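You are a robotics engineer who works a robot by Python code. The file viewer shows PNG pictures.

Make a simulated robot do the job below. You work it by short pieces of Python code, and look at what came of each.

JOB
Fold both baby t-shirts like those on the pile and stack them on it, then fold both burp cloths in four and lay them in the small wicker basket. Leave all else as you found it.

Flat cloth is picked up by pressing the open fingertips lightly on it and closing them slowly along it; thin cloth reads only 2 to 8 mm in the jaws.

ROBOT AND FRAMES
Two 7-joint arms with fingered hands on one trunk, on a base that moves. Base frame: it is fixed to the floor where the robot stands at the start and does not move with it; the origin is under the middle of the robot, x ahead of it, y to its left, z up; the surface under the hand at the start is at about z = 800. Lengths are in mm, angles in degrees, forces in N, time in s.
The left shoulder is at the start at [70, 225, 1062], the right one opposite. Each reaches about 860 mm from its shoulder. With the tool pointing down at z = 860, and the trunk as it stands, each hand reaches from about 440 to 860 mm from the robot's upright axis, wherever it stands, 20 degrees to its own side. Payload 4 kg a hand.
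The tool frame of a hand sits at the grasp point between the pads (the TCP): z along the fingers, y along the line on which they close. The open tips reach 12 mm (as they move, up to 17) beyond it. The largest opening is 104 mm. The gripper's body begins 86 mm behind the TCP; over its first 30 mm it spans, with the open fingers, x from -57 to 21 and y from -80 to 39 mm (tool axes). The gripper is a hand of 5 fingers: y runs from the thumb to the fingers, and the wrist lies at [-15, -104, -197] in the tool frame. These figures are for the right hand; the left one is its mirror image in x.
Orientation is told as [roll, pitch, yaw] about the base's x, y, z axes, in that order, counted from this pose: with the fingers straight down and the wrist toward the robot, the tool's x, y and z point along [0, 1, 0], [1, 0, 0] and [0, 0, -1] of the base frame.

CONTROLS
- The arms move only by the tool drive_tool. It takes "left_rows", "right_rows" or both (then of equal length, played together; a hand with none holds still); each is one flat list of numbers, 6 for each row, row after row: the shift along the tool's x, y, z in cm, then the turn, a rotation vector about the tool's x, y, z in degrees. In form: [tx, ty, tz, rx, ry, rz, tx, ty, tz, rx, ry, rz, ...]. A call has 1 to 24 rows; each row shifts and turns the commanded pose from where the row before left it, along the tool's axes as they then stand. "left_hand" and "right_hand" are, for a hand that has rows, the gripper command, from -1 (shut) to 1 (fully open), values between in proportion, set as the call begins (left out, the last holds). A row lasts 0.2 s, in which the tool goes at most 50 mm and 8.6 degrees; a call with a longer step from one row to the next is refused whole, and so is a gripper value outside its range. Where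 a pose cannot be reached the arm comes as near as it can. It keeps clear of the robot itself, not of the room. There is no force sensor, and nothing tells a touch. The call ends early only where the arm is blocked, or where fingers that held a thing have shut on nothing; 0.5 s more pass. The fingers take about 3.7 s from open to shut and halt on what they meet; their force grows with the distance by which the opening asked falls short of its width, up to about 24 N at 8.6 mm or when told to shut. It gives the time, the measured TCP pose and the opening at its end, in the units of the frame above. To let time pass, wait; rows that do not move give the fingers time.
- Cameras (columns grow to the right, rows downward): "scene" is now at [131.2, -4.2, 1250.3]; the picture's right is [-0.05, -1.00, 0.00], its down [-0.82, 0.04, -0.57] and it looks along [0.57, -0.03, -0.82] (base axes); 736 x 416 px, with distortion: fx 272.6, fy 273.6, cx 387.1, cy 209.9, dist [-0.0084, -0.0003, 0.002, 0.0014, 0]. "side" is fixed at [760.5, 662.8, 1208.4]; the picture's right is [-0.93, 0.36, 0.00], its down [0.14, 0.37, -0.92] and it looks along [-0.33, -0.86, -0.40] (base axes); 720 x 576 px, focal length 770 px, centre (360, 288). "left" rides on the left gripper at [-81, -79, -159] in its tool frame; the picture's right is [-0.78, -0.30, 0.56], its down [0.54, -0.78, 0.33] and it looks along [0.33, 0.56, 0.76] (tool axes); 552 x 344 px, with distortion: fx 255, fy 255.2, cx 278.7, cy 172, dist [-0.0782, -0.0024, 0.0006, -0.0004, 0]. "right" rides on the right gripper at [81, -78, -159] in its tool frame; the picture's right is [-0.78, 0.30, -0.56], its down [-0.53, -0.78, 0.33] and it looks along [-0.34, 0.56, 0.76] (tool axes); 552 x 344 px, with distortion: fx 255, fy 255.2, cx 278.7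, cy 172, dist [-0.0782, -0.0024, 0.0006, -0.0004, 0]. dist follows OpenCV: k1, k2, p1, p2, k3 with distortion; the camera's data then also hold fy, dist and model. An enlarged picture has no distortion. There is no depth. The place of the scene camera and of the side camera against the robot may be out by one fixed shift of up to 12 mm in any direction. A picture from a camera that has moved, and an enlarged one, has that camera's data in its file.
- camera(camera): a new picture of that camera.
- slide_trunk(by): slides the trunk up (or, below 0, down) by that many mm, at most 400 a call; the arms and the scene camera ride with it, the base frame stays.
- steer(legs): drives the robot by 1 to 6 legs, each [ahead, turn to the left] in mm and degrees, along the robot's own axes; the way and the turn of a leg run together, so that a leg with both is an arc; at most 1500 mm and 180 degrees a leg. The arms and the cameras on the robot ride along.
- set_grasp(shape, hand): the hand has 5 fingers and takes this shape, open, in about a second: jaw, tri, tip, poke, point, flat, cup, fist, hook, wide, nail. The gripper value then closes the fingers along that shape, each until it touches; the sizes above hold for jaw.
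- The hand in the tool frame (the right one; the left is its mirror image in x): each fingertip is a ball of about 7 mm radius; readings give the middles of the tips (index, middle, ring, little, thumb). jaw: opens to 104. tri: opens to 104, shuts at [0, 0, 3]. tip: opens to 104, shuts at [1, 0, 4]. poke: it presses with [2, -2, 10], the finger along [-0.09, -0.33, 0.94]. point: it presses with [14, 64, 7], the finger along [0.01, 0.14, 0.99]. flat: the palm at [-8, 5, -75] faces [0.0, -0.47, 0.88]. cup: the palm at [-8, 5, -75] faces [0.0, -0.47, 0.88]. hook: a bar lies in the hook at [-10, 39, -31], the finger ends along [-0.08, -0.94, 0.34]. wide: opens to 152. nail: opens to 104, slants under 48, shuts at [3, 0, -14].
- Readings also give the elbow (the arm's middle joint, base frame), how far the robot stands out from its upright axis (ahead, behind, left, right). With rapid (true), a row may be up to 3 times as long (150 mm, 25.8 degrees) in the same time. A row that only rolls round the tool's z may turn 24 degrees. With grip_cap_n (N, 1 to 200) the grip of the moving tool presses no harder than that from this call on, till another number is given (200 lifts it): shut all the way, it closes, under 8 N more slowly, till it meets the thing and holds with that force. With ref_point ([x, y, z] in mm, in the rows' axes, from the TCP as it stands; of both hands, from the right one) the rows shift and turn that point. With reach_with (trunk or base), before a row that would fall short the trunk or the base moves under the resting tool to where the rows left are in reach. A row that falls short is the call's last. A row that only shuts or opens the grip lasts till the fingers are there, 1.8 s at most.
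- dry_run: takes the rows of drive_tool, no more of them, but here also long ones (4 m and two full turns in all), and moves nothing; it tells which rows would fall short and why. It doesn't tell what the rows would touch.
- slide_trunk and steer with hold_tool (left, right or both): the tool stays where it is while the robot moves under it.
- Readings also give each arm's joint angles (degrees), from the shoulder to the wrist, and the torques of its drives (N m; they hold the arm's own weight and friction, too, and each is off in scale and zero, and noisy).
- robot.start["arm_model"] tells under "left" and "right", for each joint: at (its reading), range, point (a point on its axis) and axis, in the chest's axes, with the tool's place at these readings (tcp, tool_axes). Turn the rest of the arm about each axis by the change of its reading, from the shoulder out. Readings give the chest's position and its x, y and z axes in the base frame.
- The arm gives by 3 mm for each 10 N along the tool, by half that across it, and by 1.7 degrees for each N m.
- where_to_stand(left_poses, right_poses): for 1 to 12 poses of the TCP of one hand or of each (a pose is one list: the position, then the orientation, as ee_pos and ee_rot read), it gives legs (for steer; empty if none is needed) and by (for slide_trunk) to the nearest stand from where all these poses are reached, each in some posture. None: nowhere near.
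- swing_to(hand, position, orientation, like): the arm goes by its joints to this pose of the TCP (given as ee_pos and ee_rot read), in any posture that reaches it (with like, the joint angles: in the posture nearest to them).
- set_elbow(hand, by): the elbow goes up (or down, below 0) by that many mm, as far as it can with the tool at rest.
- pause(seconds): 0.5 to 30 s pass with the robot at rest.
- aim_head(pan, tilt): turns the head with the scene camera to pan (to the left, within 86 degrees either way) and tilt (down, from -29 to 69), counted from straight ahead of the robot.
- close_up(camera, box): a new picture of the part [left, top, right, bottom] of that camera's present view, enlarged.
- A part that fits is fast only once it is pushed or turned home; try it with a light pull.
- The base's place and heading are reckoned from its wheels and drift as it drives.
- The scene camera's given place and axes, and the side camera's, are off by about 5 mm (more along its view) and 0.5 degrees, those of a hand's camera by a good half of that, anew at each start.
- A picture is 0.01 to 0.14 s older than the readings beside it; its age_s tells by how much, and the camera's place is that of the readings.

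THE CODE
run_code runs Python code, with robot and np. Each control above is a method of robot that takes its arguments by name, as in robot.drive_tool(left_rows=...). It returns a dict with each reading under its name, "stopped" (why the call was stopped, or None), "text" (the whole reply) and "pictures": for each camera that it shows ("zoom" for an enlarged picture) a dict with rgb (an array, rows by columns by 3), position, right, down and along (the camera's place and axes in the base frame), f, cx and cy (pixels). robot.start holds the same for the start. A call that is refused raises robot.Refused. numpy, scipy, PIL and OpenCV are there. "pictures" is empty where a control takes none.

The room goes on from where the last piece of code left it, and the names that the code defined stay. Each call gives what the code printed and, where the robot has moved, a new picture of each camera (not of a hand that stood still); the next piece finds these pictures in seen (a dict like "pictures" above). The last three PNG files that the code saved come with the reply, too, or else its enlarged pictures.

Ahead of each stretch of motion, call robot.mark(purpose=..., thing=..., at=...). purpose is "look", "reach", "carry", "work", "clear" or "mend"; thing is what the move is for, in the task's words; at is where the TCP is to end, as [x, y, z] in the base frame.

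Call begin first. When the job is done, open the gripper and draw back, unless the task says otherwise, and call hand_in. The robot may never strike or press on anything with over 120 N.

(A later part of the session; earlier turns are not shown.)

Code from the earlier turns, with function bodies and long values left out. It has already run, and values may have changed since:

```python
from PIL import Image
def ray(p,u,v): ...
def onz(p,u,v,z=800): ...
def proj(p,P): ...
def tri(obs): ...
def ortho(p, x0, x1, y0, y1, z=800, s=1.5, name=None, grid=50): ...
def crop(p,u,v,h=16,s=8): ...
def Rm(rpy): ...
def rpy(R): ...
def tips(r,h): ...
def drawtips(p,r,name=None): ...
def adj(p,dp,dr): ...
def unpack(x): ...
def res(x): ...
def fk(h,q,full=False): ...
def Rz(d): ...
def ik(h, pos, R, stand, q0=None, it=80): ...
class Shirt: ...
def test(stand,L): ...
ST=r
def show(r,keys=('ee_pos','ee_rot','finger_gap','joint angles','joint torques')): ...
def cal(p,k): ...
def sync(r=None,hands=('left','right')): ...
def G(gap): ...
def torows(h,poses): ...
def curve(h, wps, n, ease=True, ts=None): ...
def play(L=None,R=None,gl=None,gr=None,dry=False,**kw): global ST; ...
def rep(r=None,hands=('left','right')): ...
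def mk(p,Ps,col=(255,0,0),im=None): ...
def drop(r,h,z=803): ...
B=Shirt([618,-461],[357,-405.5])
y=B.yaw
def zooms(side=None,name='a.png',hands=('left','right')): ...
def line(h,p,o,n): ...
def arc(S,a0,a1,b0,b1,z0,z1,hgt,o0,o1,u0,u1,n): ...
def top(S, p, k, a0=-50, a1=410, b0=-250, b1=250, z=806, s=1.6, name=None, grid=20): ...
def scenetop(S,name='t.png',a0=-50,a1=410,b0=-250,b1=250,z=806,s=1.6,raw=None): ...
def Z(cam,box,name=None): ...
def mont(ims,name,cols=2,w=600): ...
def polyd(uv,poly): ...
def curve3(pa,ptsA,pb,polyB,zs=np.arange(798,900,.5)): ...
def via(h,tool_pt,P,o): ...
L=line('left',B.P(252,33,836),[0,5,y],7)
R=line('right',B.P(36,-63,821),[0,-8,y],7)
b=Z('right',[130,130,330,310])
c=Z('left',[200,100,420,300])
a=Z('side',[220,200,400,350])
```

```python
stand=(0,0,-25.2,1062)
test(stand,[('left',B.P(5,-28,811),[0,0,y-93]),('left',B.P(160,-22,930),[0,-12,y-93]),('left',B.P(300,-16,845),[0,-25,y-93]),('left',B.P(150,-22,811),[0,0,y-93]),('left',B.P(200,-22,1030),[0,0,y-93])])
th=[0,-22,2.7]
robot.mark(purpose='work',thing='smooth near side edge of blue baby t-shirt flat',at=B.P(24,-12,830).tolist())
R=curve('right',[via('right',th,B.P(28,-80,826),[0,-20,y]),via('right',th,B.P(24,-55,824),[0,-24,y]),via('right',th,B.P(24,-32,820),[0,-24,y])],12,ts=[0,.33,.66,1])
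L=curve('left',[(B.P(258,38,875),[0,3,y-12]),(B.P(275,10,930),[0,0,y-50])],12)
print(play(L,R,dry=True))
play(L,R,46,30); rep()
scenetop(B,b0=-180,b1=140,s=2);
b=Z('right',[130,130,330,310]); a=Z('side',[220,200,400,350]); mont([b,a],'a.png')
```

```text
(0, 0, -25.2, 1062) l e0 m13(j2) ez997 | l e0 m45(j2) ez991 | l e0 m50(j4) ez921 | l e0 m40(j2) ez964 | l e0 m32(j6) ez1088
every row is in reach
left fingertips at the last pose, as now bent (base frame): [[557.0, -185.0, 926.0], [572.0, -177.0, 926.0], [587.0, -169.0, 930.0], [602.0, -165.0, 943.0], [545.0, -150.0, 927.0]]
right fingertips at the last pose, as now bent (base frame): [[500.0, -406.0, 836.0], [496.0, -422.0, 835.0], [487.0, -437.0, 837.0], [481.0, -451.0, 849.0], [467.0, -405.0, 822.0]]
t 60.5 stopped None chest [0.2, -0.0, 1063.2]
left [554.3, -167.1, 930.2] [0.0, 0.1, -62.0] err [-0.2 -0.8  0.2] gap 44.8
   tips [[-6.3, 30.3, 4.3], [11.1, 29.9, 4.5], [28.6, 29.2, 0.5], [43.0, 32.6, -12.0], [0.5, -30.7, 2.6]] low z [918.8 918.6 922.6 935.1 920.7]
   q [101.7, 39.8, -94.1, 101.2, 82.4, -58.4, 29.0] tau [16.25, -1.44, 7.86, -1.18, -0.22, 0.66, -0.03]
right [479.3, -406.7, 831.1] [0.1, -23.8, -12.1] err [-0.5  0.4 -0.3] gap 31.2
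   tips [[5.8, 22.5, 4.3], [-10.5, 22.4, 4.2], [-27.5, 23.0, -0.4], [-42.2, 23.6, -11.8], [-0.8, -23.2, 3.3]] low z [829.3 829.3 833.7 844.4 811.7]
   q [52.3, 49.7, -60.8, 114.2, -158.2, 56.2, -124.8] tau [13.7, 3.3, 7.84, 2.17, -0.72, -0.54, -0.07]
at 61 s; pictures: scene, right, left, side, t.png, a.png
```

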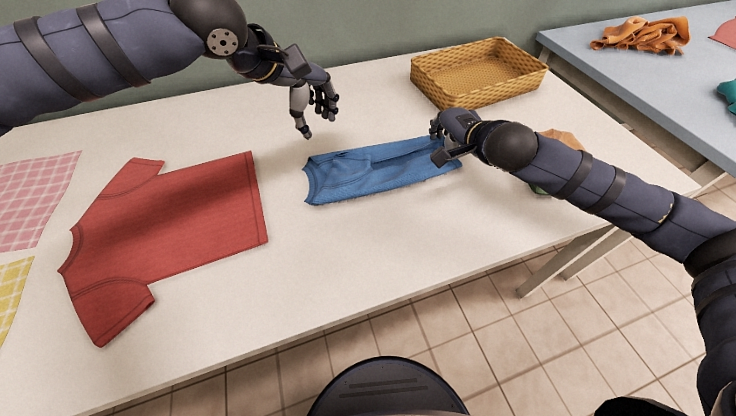

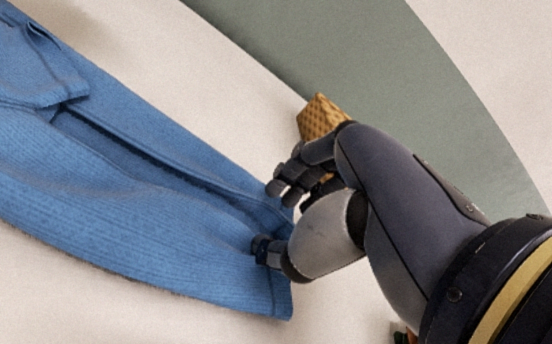

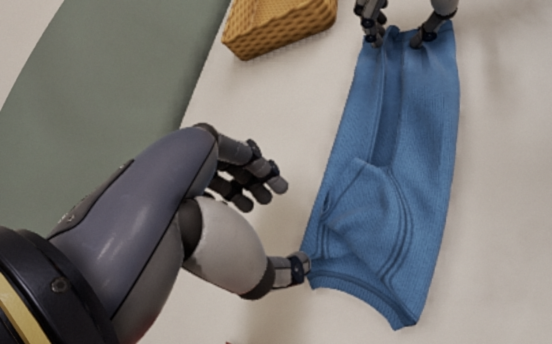

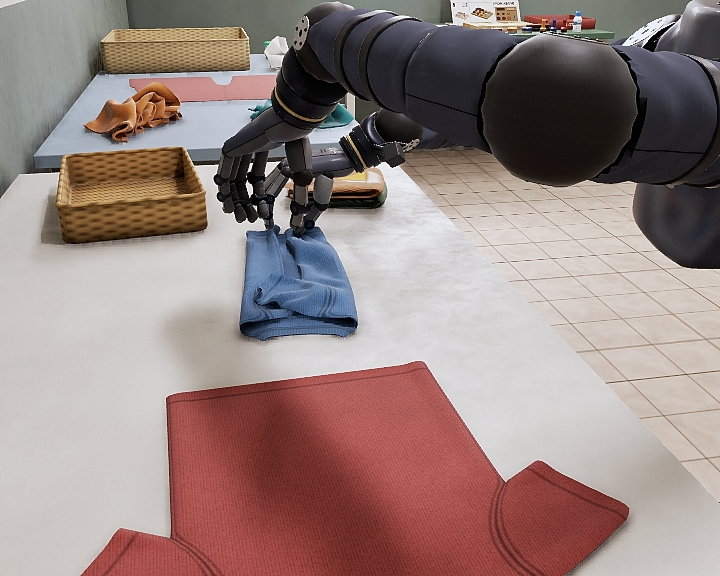

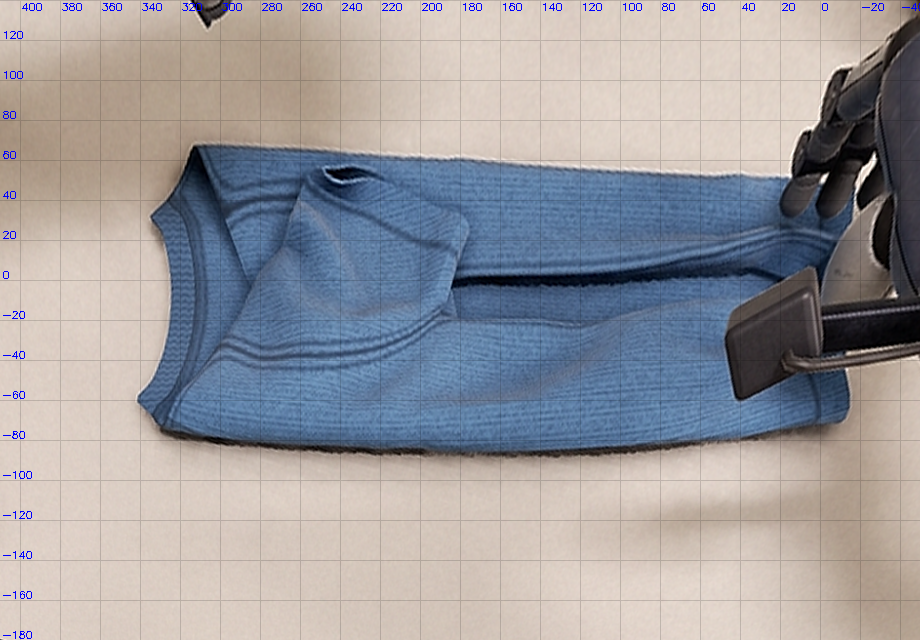

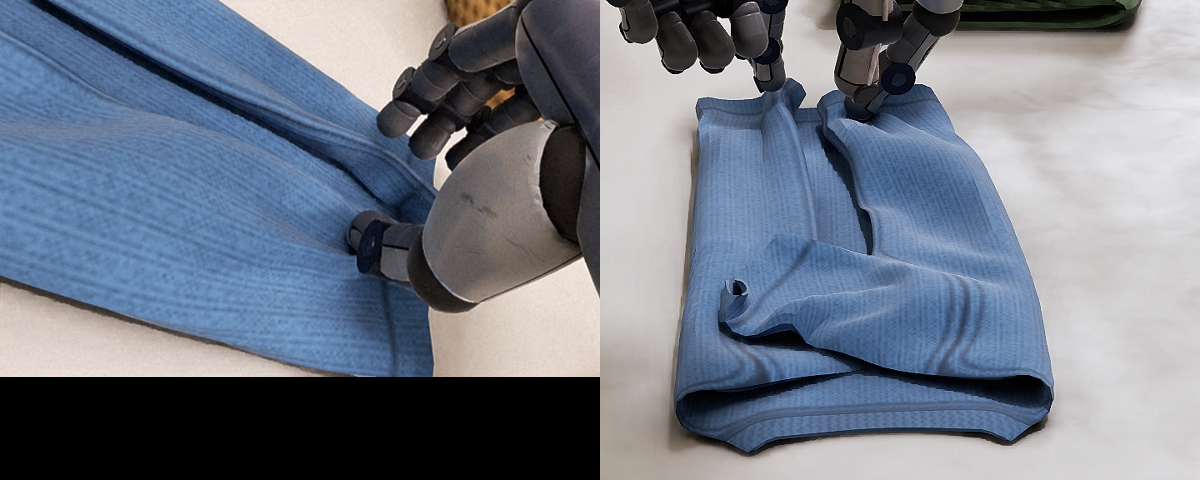

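```python
def test2(stand,L,h,q0=None):
    q=np.array(ST[h+'_joint angles']) if q0 is None else q0
    for p,o in L:
        q,e,m,el=ik(h,p,Rm(o),stand,q); print(h,np.round(p),np.round(o),f"e{e:.0f} m{m.min():.0f}(j{m.argmin()+1})",q.round(0),el.round(0))
seq=[(B.P(24,-10,900),[0,0,y-30]),(B.P(10,-10,860),[0,0,y-60]),(B.P(5,-12,811),[0,0,y-93]),(B.P(160,-10,930),[0,-12,y-93]),(B.P(300,-6,845),[0,-25,y-93]),(B.P(170,-10,811),[0,0,y-93]),(B.P(230,-10,1030),[0,0,y-93]),([440,-480,1070],[0,0,-60]),([390,-625,1030],[0,0,-24]),([300,-585,960],[0,-15,-24]),([255,-563,870],[0,-28,-24])]
test2(stand,seq,'right')
print();test2(stand,seq[2:7],'left');test2((0,0,-62,1062),seq[7:],'left')
```

```text
right [ 483. -408.  900.] [  0.   0. -42.] e0 m30(j6) [  95.   38.  -90.   99. -122.   85. -100.] [ 134. -518. 1085.]
right [ 480. -421.  860.] [  0.   0. -72.] e0 m26(j6) [ 103.   28. -109.   92. -114.   89.  -69.] [ 174. -484. 1123.]
right [ 477. -426.  811.] [   0.    0. -105.] e0 m19(j6) [ 100.   17. -117.   75. -100.   96.  -44.] [ 221. -440. 1109.]
right [ 511. -275.  930.] [   0.  -12. -105.] e0 m6(j6) [ 114.  -13. -124.   59.  -81.  109.  -43.] [ 272. -280. 1182.]
right [ 544. -139.  845.] [   0.  -25. -105.] e205 m1(j2) [  85.  -22. -118.   19. -113.  114.  -51.] [ 296. -233. 1029.]
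right [ 513. -265.  811.] [   0.    0. -105.] e0 m15(j6) [  99.   -6. -117.   63.  -90.  100.  -35.] [ 282. -325. 1107.]
right [ 526. -206. 1030.] [   0.    0. -105.] e0 m2(j6) [ 122.  -19. -119.   44.  -69.  113.  -53.] [ 258. -236. 1219.]
right [ 440 -480 1070] [  0   0 -60] e0 m24(j6) [ 127.   38. -108.   89.  -98.   91. -100.] [  85. -498. 1221.]
right [ 390 -625 1030] [  0   0 -24] e0 m12(j7) [ 114.   61.  -95.   81.  -93.   72. -160.] [  -4. -555. 1132.]
right [ 300 -585  960] [  0 -15 -24] e0 m26(j4) [ 102.   89.  -90.  118. -112.   55. -145.] [-150. -542. 1067.]
right [ 255 -563  870] [  0 -28 -24] e0 m10(j5) [ 103.  105. -115.  132. -154.   31. -119.] [-227. -499. 1039.]

left [ 477. -426.  811.] [   0.    0. -105.] e0 m11(j2) [ 81. -12. -81.  37.  98. -59. -39.] [ 408.  -38. 1016.]
left [ 511. -275.  930.] [   0.  -12. -105.] e0 m47(j2) [ 81.  24. -69.  81. 101. -62. -29.] [ 486.  150. 1021.]
left [ 544. -139.  845.] [   0.  -25. -105.] e0 m53(j4) [ 53.  45. -50.  91. 111. -58. -54.] [438. 287. 926.]
left [ 513. -265.  811.] [   0.    0. -105.] e0 m43(j2) [ 72.  20. -71.  77.  88. -66. -29.] [473. 129. 969.]
left [ 526. -206. 1030.] [   0.    0. -105.] e0 m33(j6) [ 94.  26. -66.  78. 105. -82. -25.] [ 488.  159. 1093.]
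left [ 440 -480 1070] [  0   0 -60] e0 m34(j6) [116.  35. -93.  84.  81. -81.  52.] [ 502. -100. 1185.]
left [ 390 -625 1030] [  0   0 -24] e0 m11(j2) [107. -12. -94.  18.  68. -88.  65.] [ 297. -267. 1152.]
left [ 300 -585  960] [  0 -15 -24] e0 m19(j2) [ 108.   -4. -107.   65.   64.  -95.  105.] [ 339. -253. 1158.]
left [ 255 -563  870] [  0 -28 -24] e0 m11(j6) [  98.  -11. -113.   72.   50. -104.  121.] [ 307. -276. 1100.]
at 61 s; pictures: none, as the robot has not moved
```

```python
yb=y-93
robot.mark(purpose='reach',thing='hem of blue baby t-shirt',at=B.P(8,-14,850).tolist())
R=curve('right',[(B.P(20,-14,875),[0,-14,y-3]),([400,-520,960],[0,-4,-30]),([330,-610,1000],[0,0,-40])],12,ts=[0,.25,.65,1])
L=curve('left',[(B.P(200,-5,925),[0,0,yb+18]),(B.P(50,-14,885),[0,0,yb+2]),(B.P(8,-14,850),[0,0,yb])],16,ts=[0,.42,.8,1])
print(play(L,R,dry=True))
play(L,R,42,50); rep()
scenetop(B,b0=-180,b1=140,s=2);
b=Z('left',[190,110,410,310]); a=Z('side',[220,180,400,330]); mont([b,a],'a.png')
```

```text
Traceback (most recent call last):
  File "code33", line 5, in <module>
    print(play(L,R,dry=True))
          ~~~~^^^^^^^^^^^^^^
  File "code10", line 36, in play
    assert np.linalg.norm(rr[:,:3],axis=1).max()<=5 and np.linalg.norm(rr[:,3:],axis=1).max()<=8.6,(h,np.linalg.norm(rr[:,:3],axis=1).max(),np.linalg.norm(rr[:,3:],axis=1).max())
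           ^^^^^^^^^^^^^^^^^^^^^^^^^^^^^^^^^^^^^^^^^^^^^^^^^^^^^^^^^^^^^^^^^^^^^^^^^^^^^^^^^^^^^^^
AssertionError: ('right', np.float64(5.293068403054653), np.float64(5.691086311738858))
at 61 s; pictures: none, as the robot has not moved
```

```python
R=curve('right',[(B.P(20,-14,875),[0,-14,y-3]),([400,-520,960],[0,-4,-30]),([330,-610,1000],[0,0,-40])],14,ts=[0,.25,.68,1])
L=curve('left',[(B.P(200,-5,925),[0,0,yb+18]),(B.P(50,-14,885),[0,0,yb+2]),(B.P(8,-14,850),[0,0,yb])],18,ts=[0,.42,.8,1])
print(play(L,R,dry=True))
play(L,R,42,50); rep()
scenetop(B,b0=-180,b1=140,s=2);
b=Z('left',[190,110,410,310]); a=Z('side',[220,180,400,330]); mont([b,a],'a.png')
```

```text
every row is in reach
left fingertips at the last pose, as now bent (base frame): [[462.0, -450.0, 846.0], [478.0, -455.0, 846.0], [495.0, -459.0, 849.0], [509.0, -465.0, 862.0], [483.0, -393.0, 847.0]]
right fingertips at the last pose, as now bent (base frame): [[350.0, -620.0, 996.0], [340.0, -633.0, 996.0], [330.0, -646.0, 1000.0], [321.0, -658.0, 1012.0], [312.0, -596.0, 997.0]]
t 64.5 stopped None chest [0.0, -0.6, 1060.8]
left [475.0, -423.1, 849.9] [-0.1, 0.3, -104.8] err [-0.5 -0.6 -0.1] gap 41.4
   tips [[-6.1, 28.1, 4.3], [11.0, 28.1, 3.7], [27.9, 29.3, 1.3], [42.4, 29.8, -12.1], [0.5, -29.2, 2.9]] low z [838.5 839.  841.4 854.8 840.2]
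   q [86.8, -9.8, -85.2, 40.3, 104.0, -59.7, -35.0] tau [20.47, -0.65, 4.87, 0.91, 0.34, 0.68, 0.07]
right [329.7, -610.9, 999.5] [0.0, 0.0, -40.1] err [-0.3 -0.9 -0.5] gap 49.4
   tips [[6.1, 32.5, 3.7], [-10.8, 32.0, 4.0], [-27.4, 32.3, -0.4], [-42.4, 34.0, -12.0], [-0.1, -32.6, 2.8]] low z [ 988.8  988.5  992.9 1004.5  989.7]
   q [77.7, 66.8, -49.2, 99.9, -115.7, 92.0, -141.2] tau [12.42, 2.01, 7.5, 0.42, -0.55, -0.67, -0.04]
at 64 s; pictures: scene, right, left, side, t.png, a.png
```

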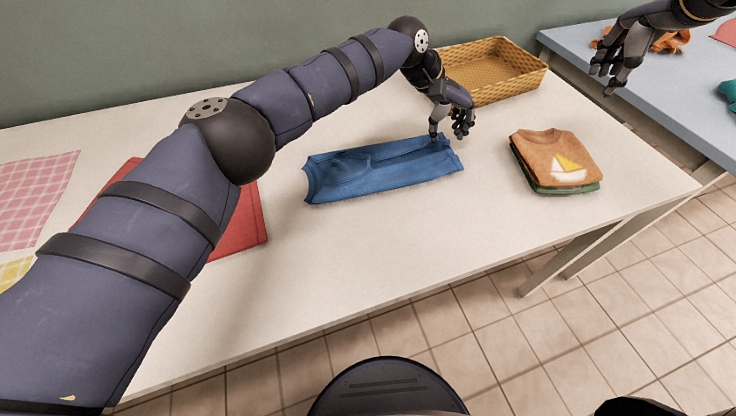

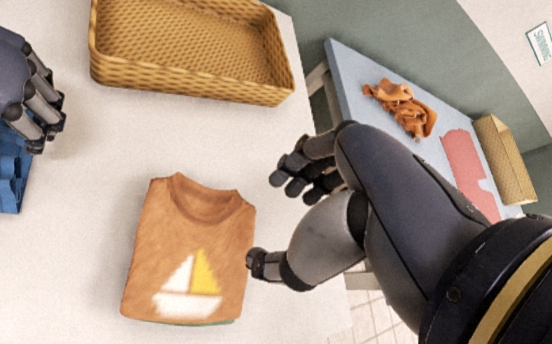

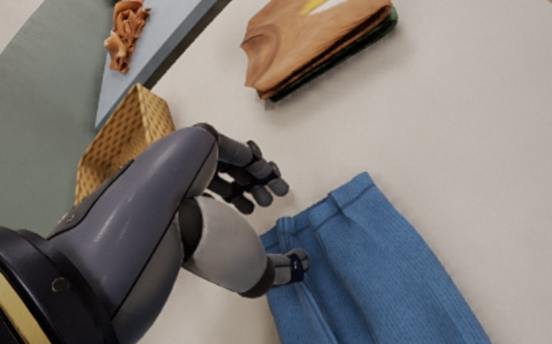

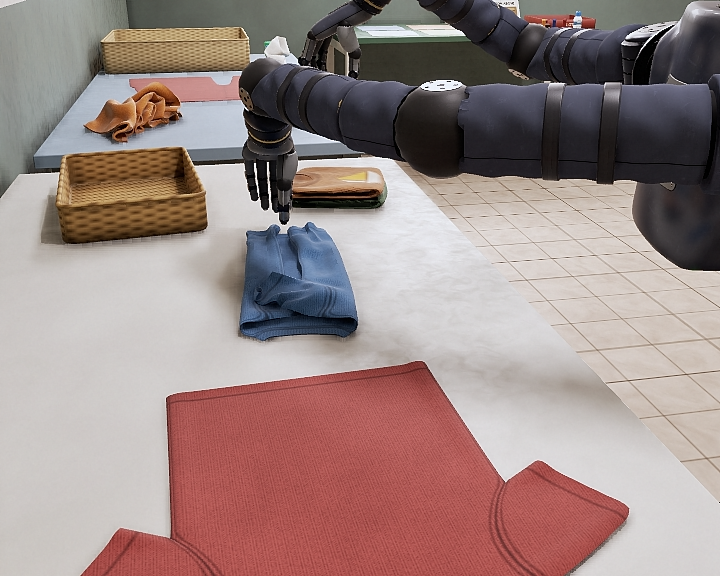

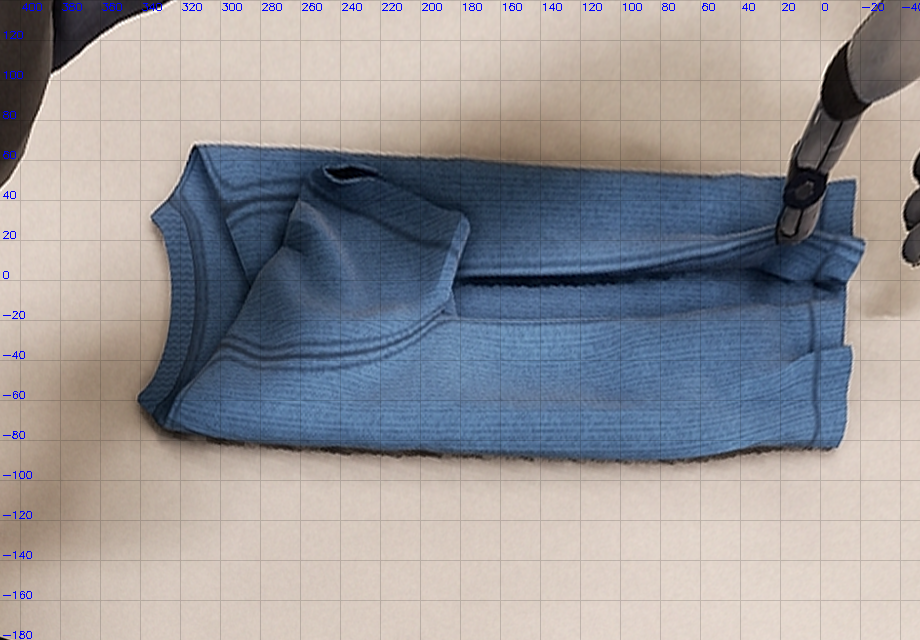

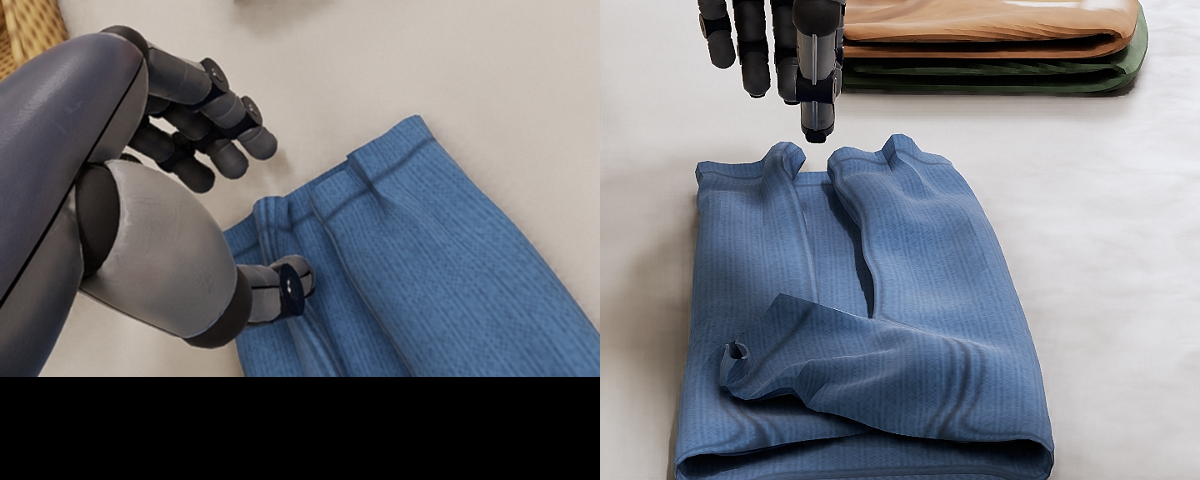

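```python
robot.mark(purpose='reach',thing='hem of blue baby t-shirt',at=B.P(10,-14,811).tolist())
play(curve('left',[(B.P(10,-14,811.3),[0,1.5,yb])],6)); rep(hands=['left'])
robot.mark(purpose='work',thing='fold blue baby t-shirt in half',at=B.P(297,-4,846).tolist())
L=line('left',B.P(25,-13,811),[0,1.5,yb],8)
play(L+L[-1:]*2,None,0); rep(hands=['left'])
b0=Z('left',[190,110,410,310])
AL=(B,25,297,-13,-4,811,846,100,[0,1.5,yb],[0,-24,yb])
play(arc(*AL,0,.25,5)); rep(hands=['left'])
b=Z('left',[190,110,450,340]); a=Z('side',[220,180,400,330]);c=Z('right',[0,60,160,260]);d=Z('scene',[370,100,490,200]); mont([b0,b,a,c,d],'a.png')
```

```text
t 65.9 stopped None chest [-0.1, -0.2, 1060.8]
left [476.3, -421.5, 812.5] [0.2, 1.2, -104.7] err [ 0.4 -0.9  1.2] gap 41.4
   tips [[-6.1, 28.1, 4.3], [11.0, 28.1, 3.7], [27.9, 29.3, 1.3], [42.4, 29.8, -12.1], [0.5, -29.2, 2.9]] low z [800.6 801.3 803.7 817.1 803.2]
   q [83.3, -10.7, -85.9, 38.5, 102.0, -57.9, -36.7] tau [18.44, -1.39, 4.61, 1.24, 0.19, 0.38, 0.01]
t 68.2 stopped None chest [-0.3, 0.1, 1062.5]
left [480.1, -407.4, 813.2] [0.3, 1.2, -104.7] err [ 0.1 -1.3  2.2] gap 0.0
   tips [[-7.0, 4.5, 4.3], [10.8, 3.5, 3.8], [28.1, 0.4, -0.1], [43.2, 1.6, -12.2], [-0.2, -8.7, 3.9]] low z [801.8 802.4 806.4 818.6 802.5]
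   q [83.7, -6.9, -87.8, 44.1, 102.8, -56.7, -34.7] tau [17.07, -1.29, 4.43, 0.92, 0.13, 0.17, -0.05]
t 69.6 stopped None chest [0.2, -0.3, 1062.4]
left [489.2, -367.7, 886.5] [0.1, -4.8, -104.9] err [-0.4 -0.3 -0.3] gap 0.0
   tips [[-8.0, 5.4, 4.9], [11.5, 4.0, 5.1], [28.1, 0.4, -0.1], [43.2, 1.6, -12.2], [-0.2, -8.7, 3.9]] low z [875.1 874.8 879.7 891.9 874.9]
   q [88.4, 6.3, -84.6, 62.0, 105.3, -56.1, -29.5] tau [20.18, -1.28, 7.46, 0.3, 0.44, 0.66, -0.01]
at 70 s; pictures: scene, left, side, a.png
```

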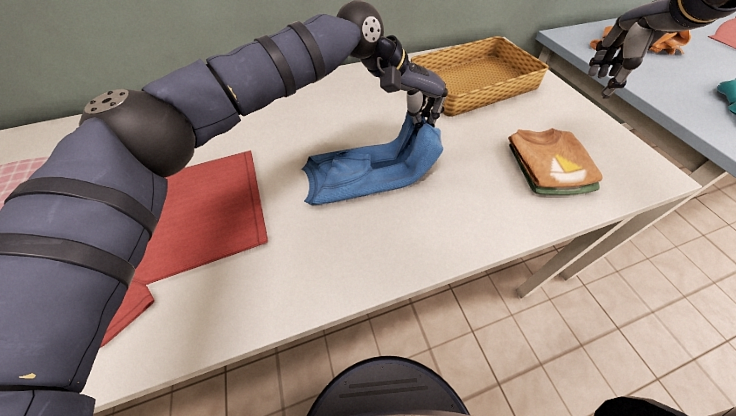

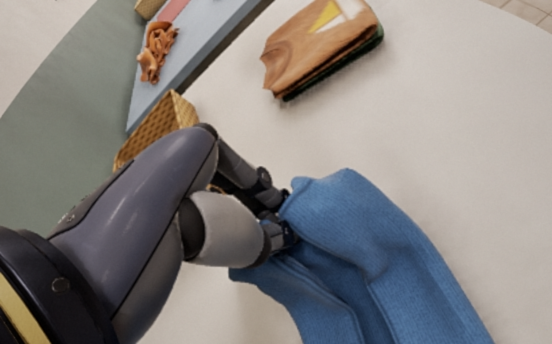

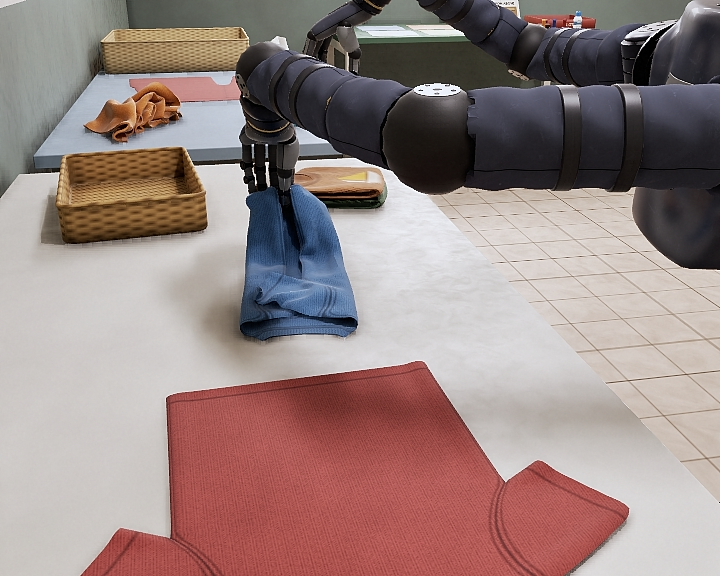

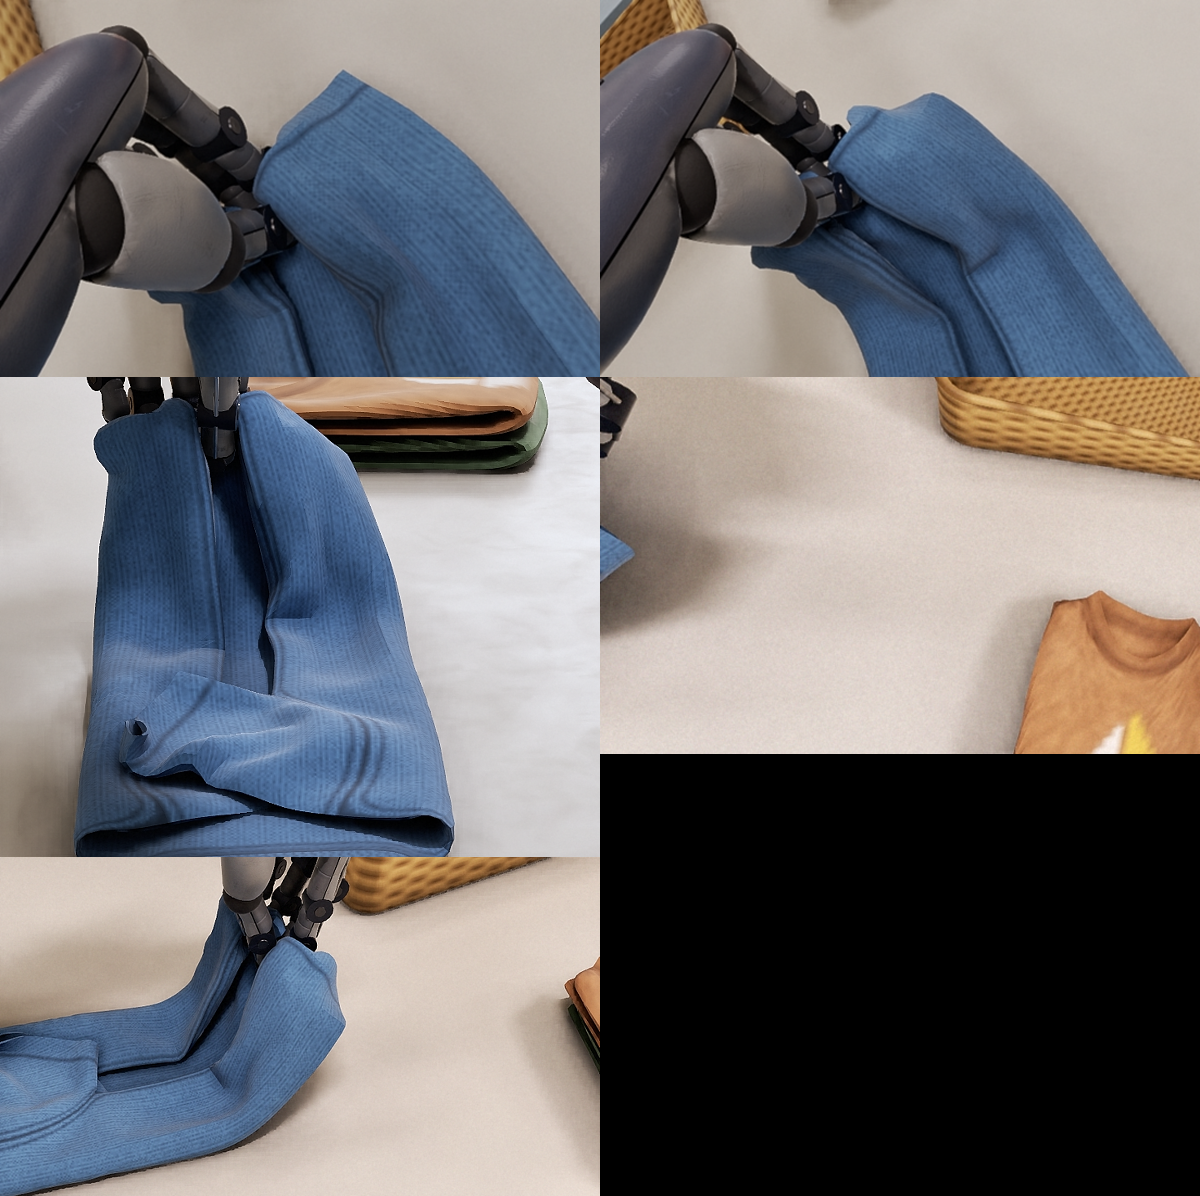

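```python
play(arc(*AL,.25,.85,13)); rep(hands=['left'])
scenetop(B,b0=-180,b1=140,s=2);
b=Z('left',[190,60,552,340]); a=Z('side',[200,200,400,370]);d=Z('scene',[270,100,450,220]); mont([b,a,d],'a.png')
```

```text
t 72.7 stopped None chest [0.2, -0.2, 1060.9]
left [541.6, -156.9, 889.2] [-0.2, -20.1, -104.9] err [-0.2 -0.6 -0.3] gap 0.0
   tips [[-6.8, 5.3, 5.5], [11.5, 4.0, 5.1], [28.1, 0.4, -0.1], [43.2, 1.6, -12.2], [-0.2, -8.7, 3.9]] low z [878.9 878.7 882.3 894.1 875.5]
   q [74.6, 46.5, -71.7, 92.0, 118.4, -53.2, -47.6] tau [16.73, 0.25, 7.81, 1.21, 0.64, 0.55, 0.0]
at 73 s; pictures: scene, left, side, t.png, a.png
```

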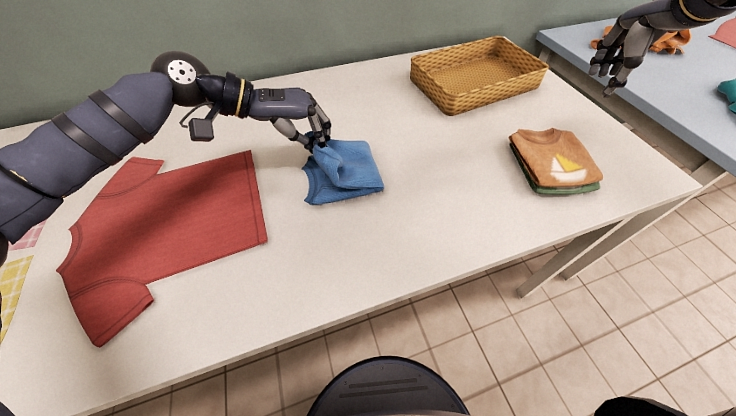

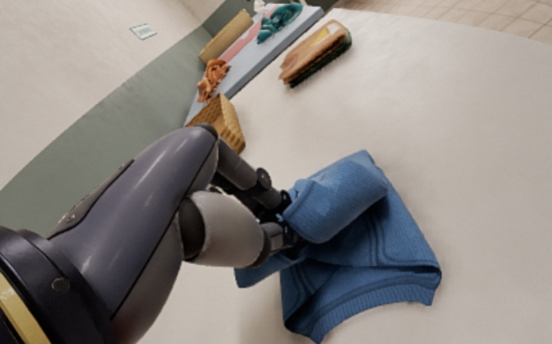

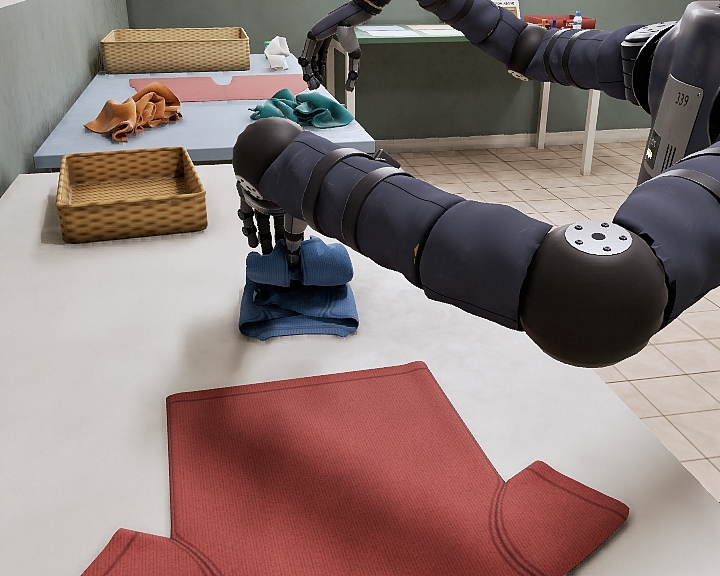

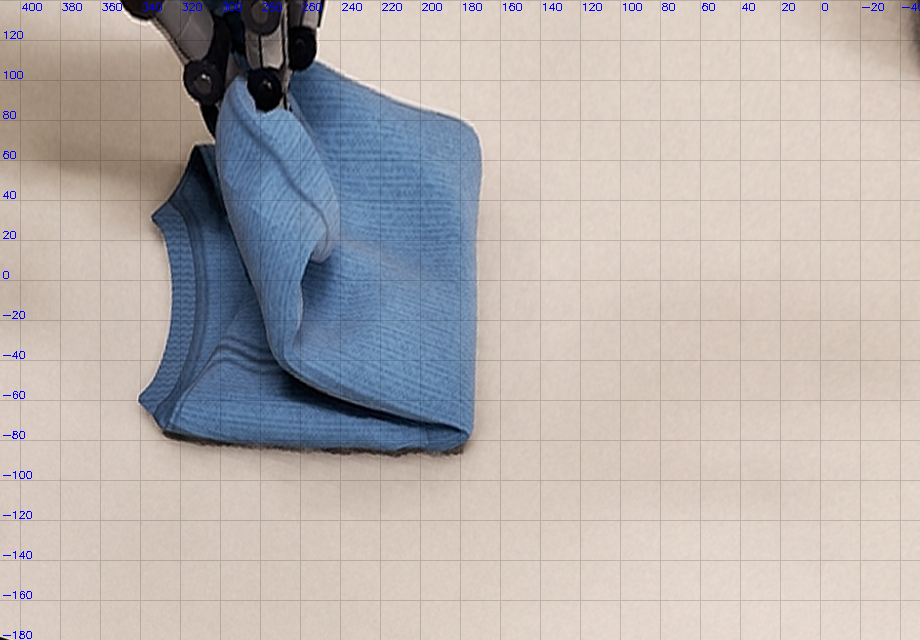

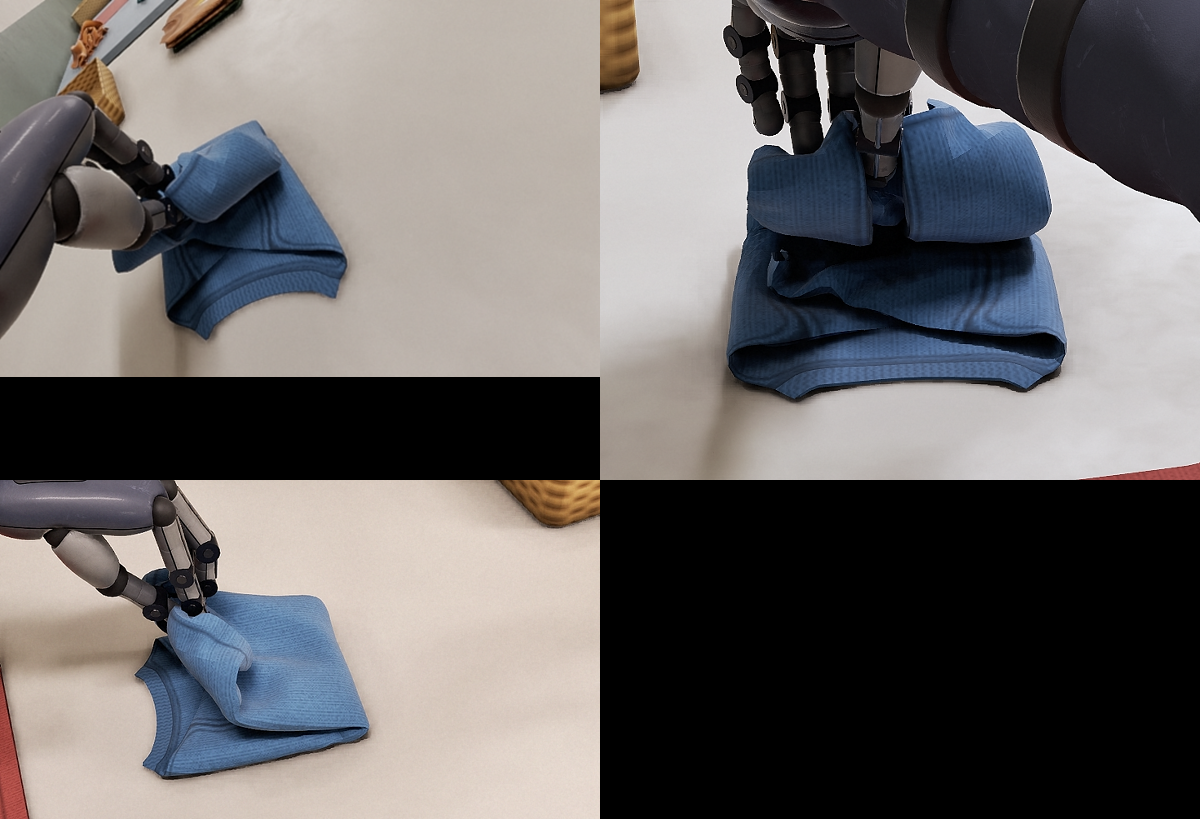

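```python
play(curve('left',[(B.P(279,-5,853),[0,-24,yb])],5))
robot.mark(purpose='clear',thing='blue baby t-shirt',at=B.P(292,-5,858).tolist())
L=line('left',B.P(292,-5,857),[0,-8,yb],7)
play(L+L[-1:]*2,None,36); rep(hands=['left'])
scenetop(B,b0=-180,b1=140,s=2);
b=Z('left',[190,60,552,340]); a=Z('side',[200,200,400,370]);d=Z('scene',[270,100,450,220]); mont([b,a,d],'a.png')
```

```text
t 76.0 stopped None chest [0.2, -0.1, 1062.4]
left [543.2, -146.8, 856.7] [-0.1, -8.1, -105.0] err [-0.1 -0.2 -0.3] gap 35.7
   tips [[-6.2, 24.7, 4.2], [11.4, 25.6, 4.5], [28.2, 25.8, 0.3], [42.1, 28.2, -13.4], [-0.5, -26.4, 2.6]] low z [849.  848.8 853.  866.9 843.4]
   q [78.6, 44.0, -77.9, 91.3, 109.6, -57.7, -40.7] tau [17.19, 0.67, 8.23, 1.09, 0.58, 0.69, -0.05]
at 76 s; pictures: scene, left, side, t.png, a.png
```

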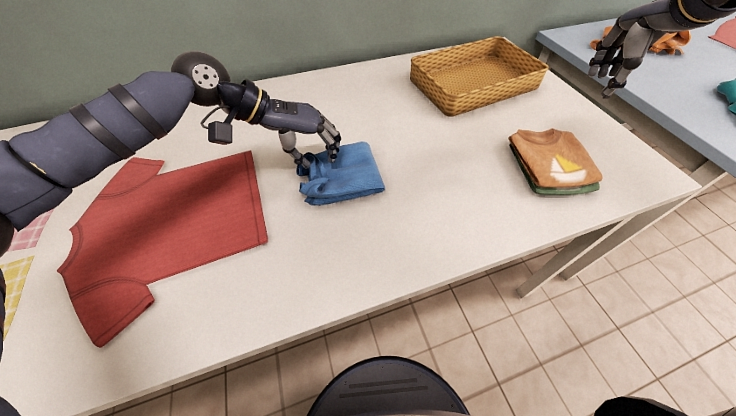

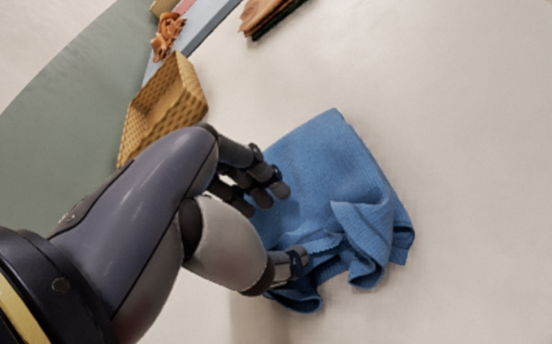

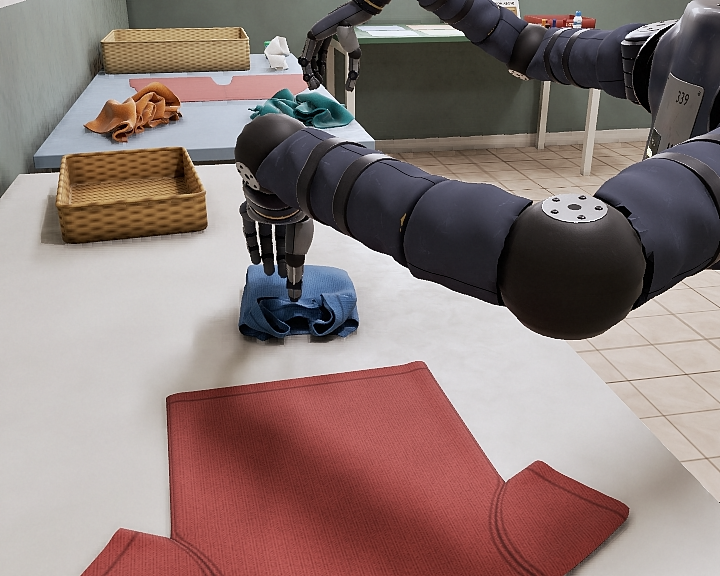

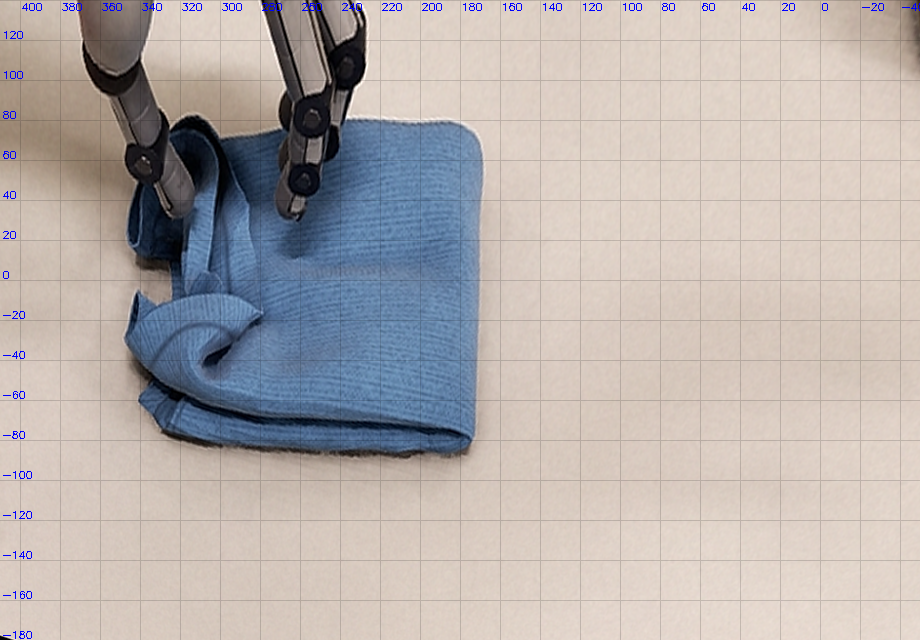

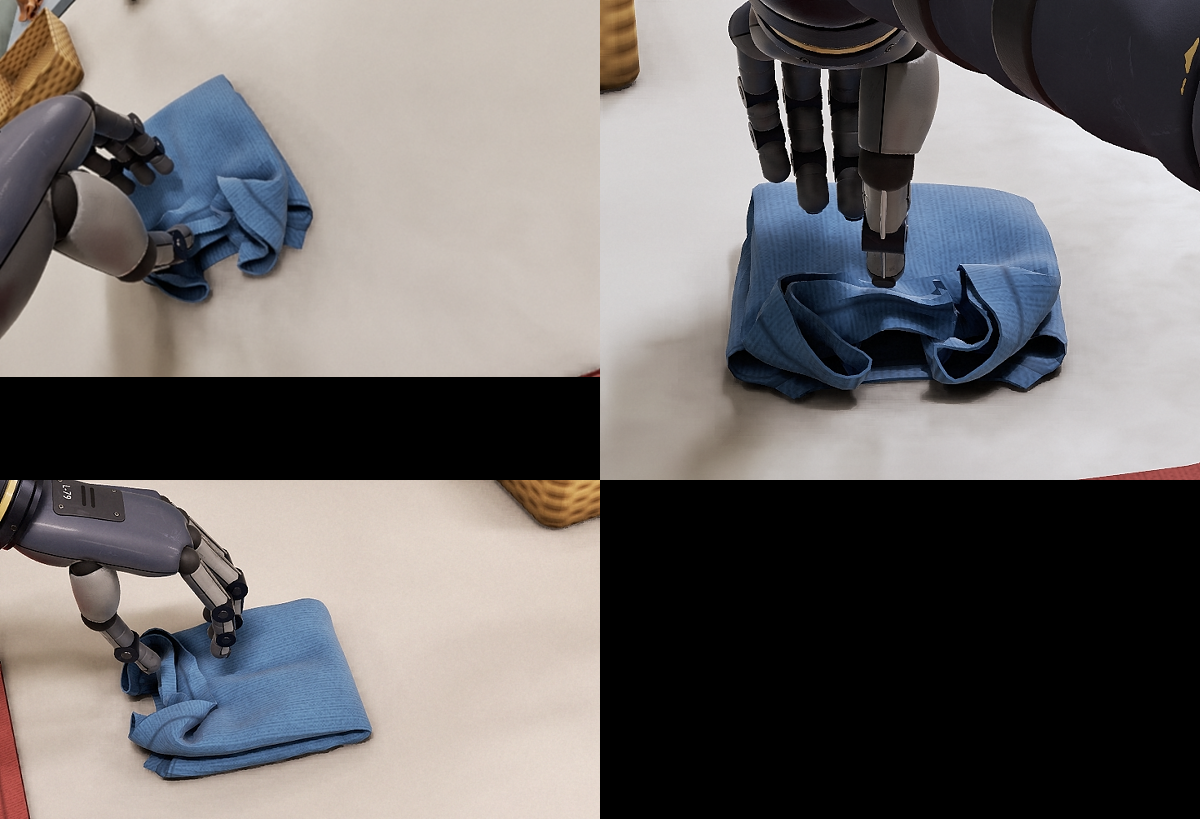

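```python
def mp(z,u,v,w=600): s=z['rgb'].shape[1]/w; return u*s,v*s
P,e=tri([(cal(a,'side'),*mp(a,361,265)),(cal(d,'scene'),*mp(d,217,223)),(cal(b,'left'),*mp(b,220,178))]);print('near corner',B.ab(P),P[2],e)
P,e=tri([(cal(a,'side'),*mp(a,181,275)),(cal(d,'scene'),*mp(d,160,149))]);print('far corner',B.ab(P),P[2],e)
P,e=tri([(cal(a,'side'),*mp(a,430,391)),(cal(d,'scene'),*mp(d,144,286)),(cal(b,'left'),*mp(b,302,249))]);print('collar near',B.ab(P),P[2],e)
print([ (z,B.ab(onz(cal(a,'side'),*mp(a,320,184),z)).round(0)) for z in (820,825,830,835)])
d2=Z('scene',[290,140,370,210]);b2=Z('left',[270,170,420,320]); mont([d2,b2],'a.png',w=760)
```

```text
near corner [280.30619858 -37.99539968] 827.7004426722153 [1.5, 2.2, 2.6]
far corner [305.5634781   37.77341206] 840.9701332175371 [0.7, 0.7]
collar near [342.50188338 -57.85443213] 799.6667997253535 [2.6, 2.7, 1.0]
[(820, array([165., -32.])), (825, array([177., -31.])), (830, array([189., -30.])), (835, array([202., -29.]))]
at 76 s; pictures: a.png
```

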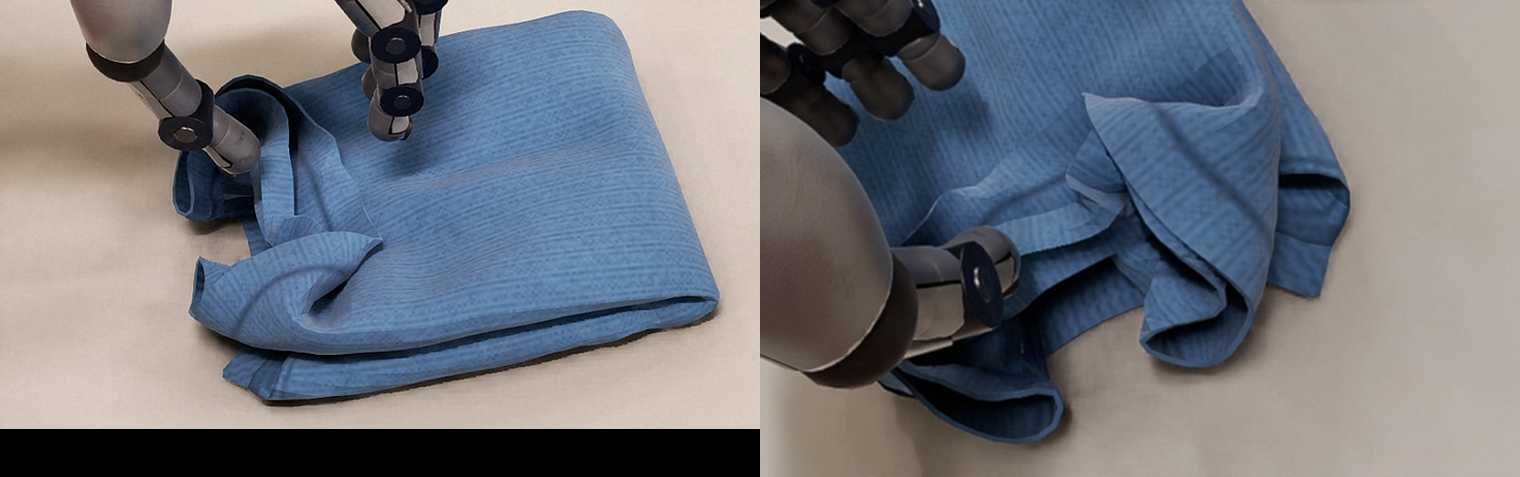

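```python
fi=[0,25,4]; o=[0,14,yb]
robot.mark(purpose='work',thing='smooth hem of blue baby t-shirt flat',at=B.P(365,-20,836).tolist())
L=curve('left',[via('left',fi,B.P(266,-20,833),o),via('left',fi,B.P(285,-22,828),o),via('left',fi,B.P(318,-22,827),o),via('left',fi,B.P(348,-20,829),o)],12,ts=[0,.32,.5,.76,1])
L2=curve('left',[(B.P(410,-10,880),[0,8,yb+12])],4)
play(L); 
robot.mark(purpose='clear',thing='blue baby t-shirt',at=[600,0,960])
play(curve('left',[(B.P(395,-12,875),[0,8,yb+10]),([600,10,960],[0,0,-60])],9),None,30); rep(hands=['left'])
scenetop(B,b0=-180,b1=140,s=2);
b=Z('left',[300,0,552,200]); a=Z('side',[200,200,400,370]);d=Z('scene',[280,120,420,220]); mont([b,a,d],'a.png')
```

```text
t 81.2 stopped None chest [0.1, 0.0, 1058.2]
left [599.5, 10.2, 959.9] [-0.2, 0.1, -59.8] err [-0.5  0.2 -0.1] gap 31.9
   tips [[-6.4, 22.1, 5.3], [11.0, 21.6, 4.2], [27.4, 22.2, -0.1], [43.0, 24.7, -13.1], [-0.1, -23.4, 2.1]] low z [947.6 948.6 952.9 965.8 950.8]
   q [97.9, 66.0, -82.1, 105.7, 93.4, -66.9, 6.7] tau [12.55, -2.75, 7.38, -0.33, -0.17, 0.85, 0.03]
at 81 s; pictures: scene, left, side, t.png, a.png
```

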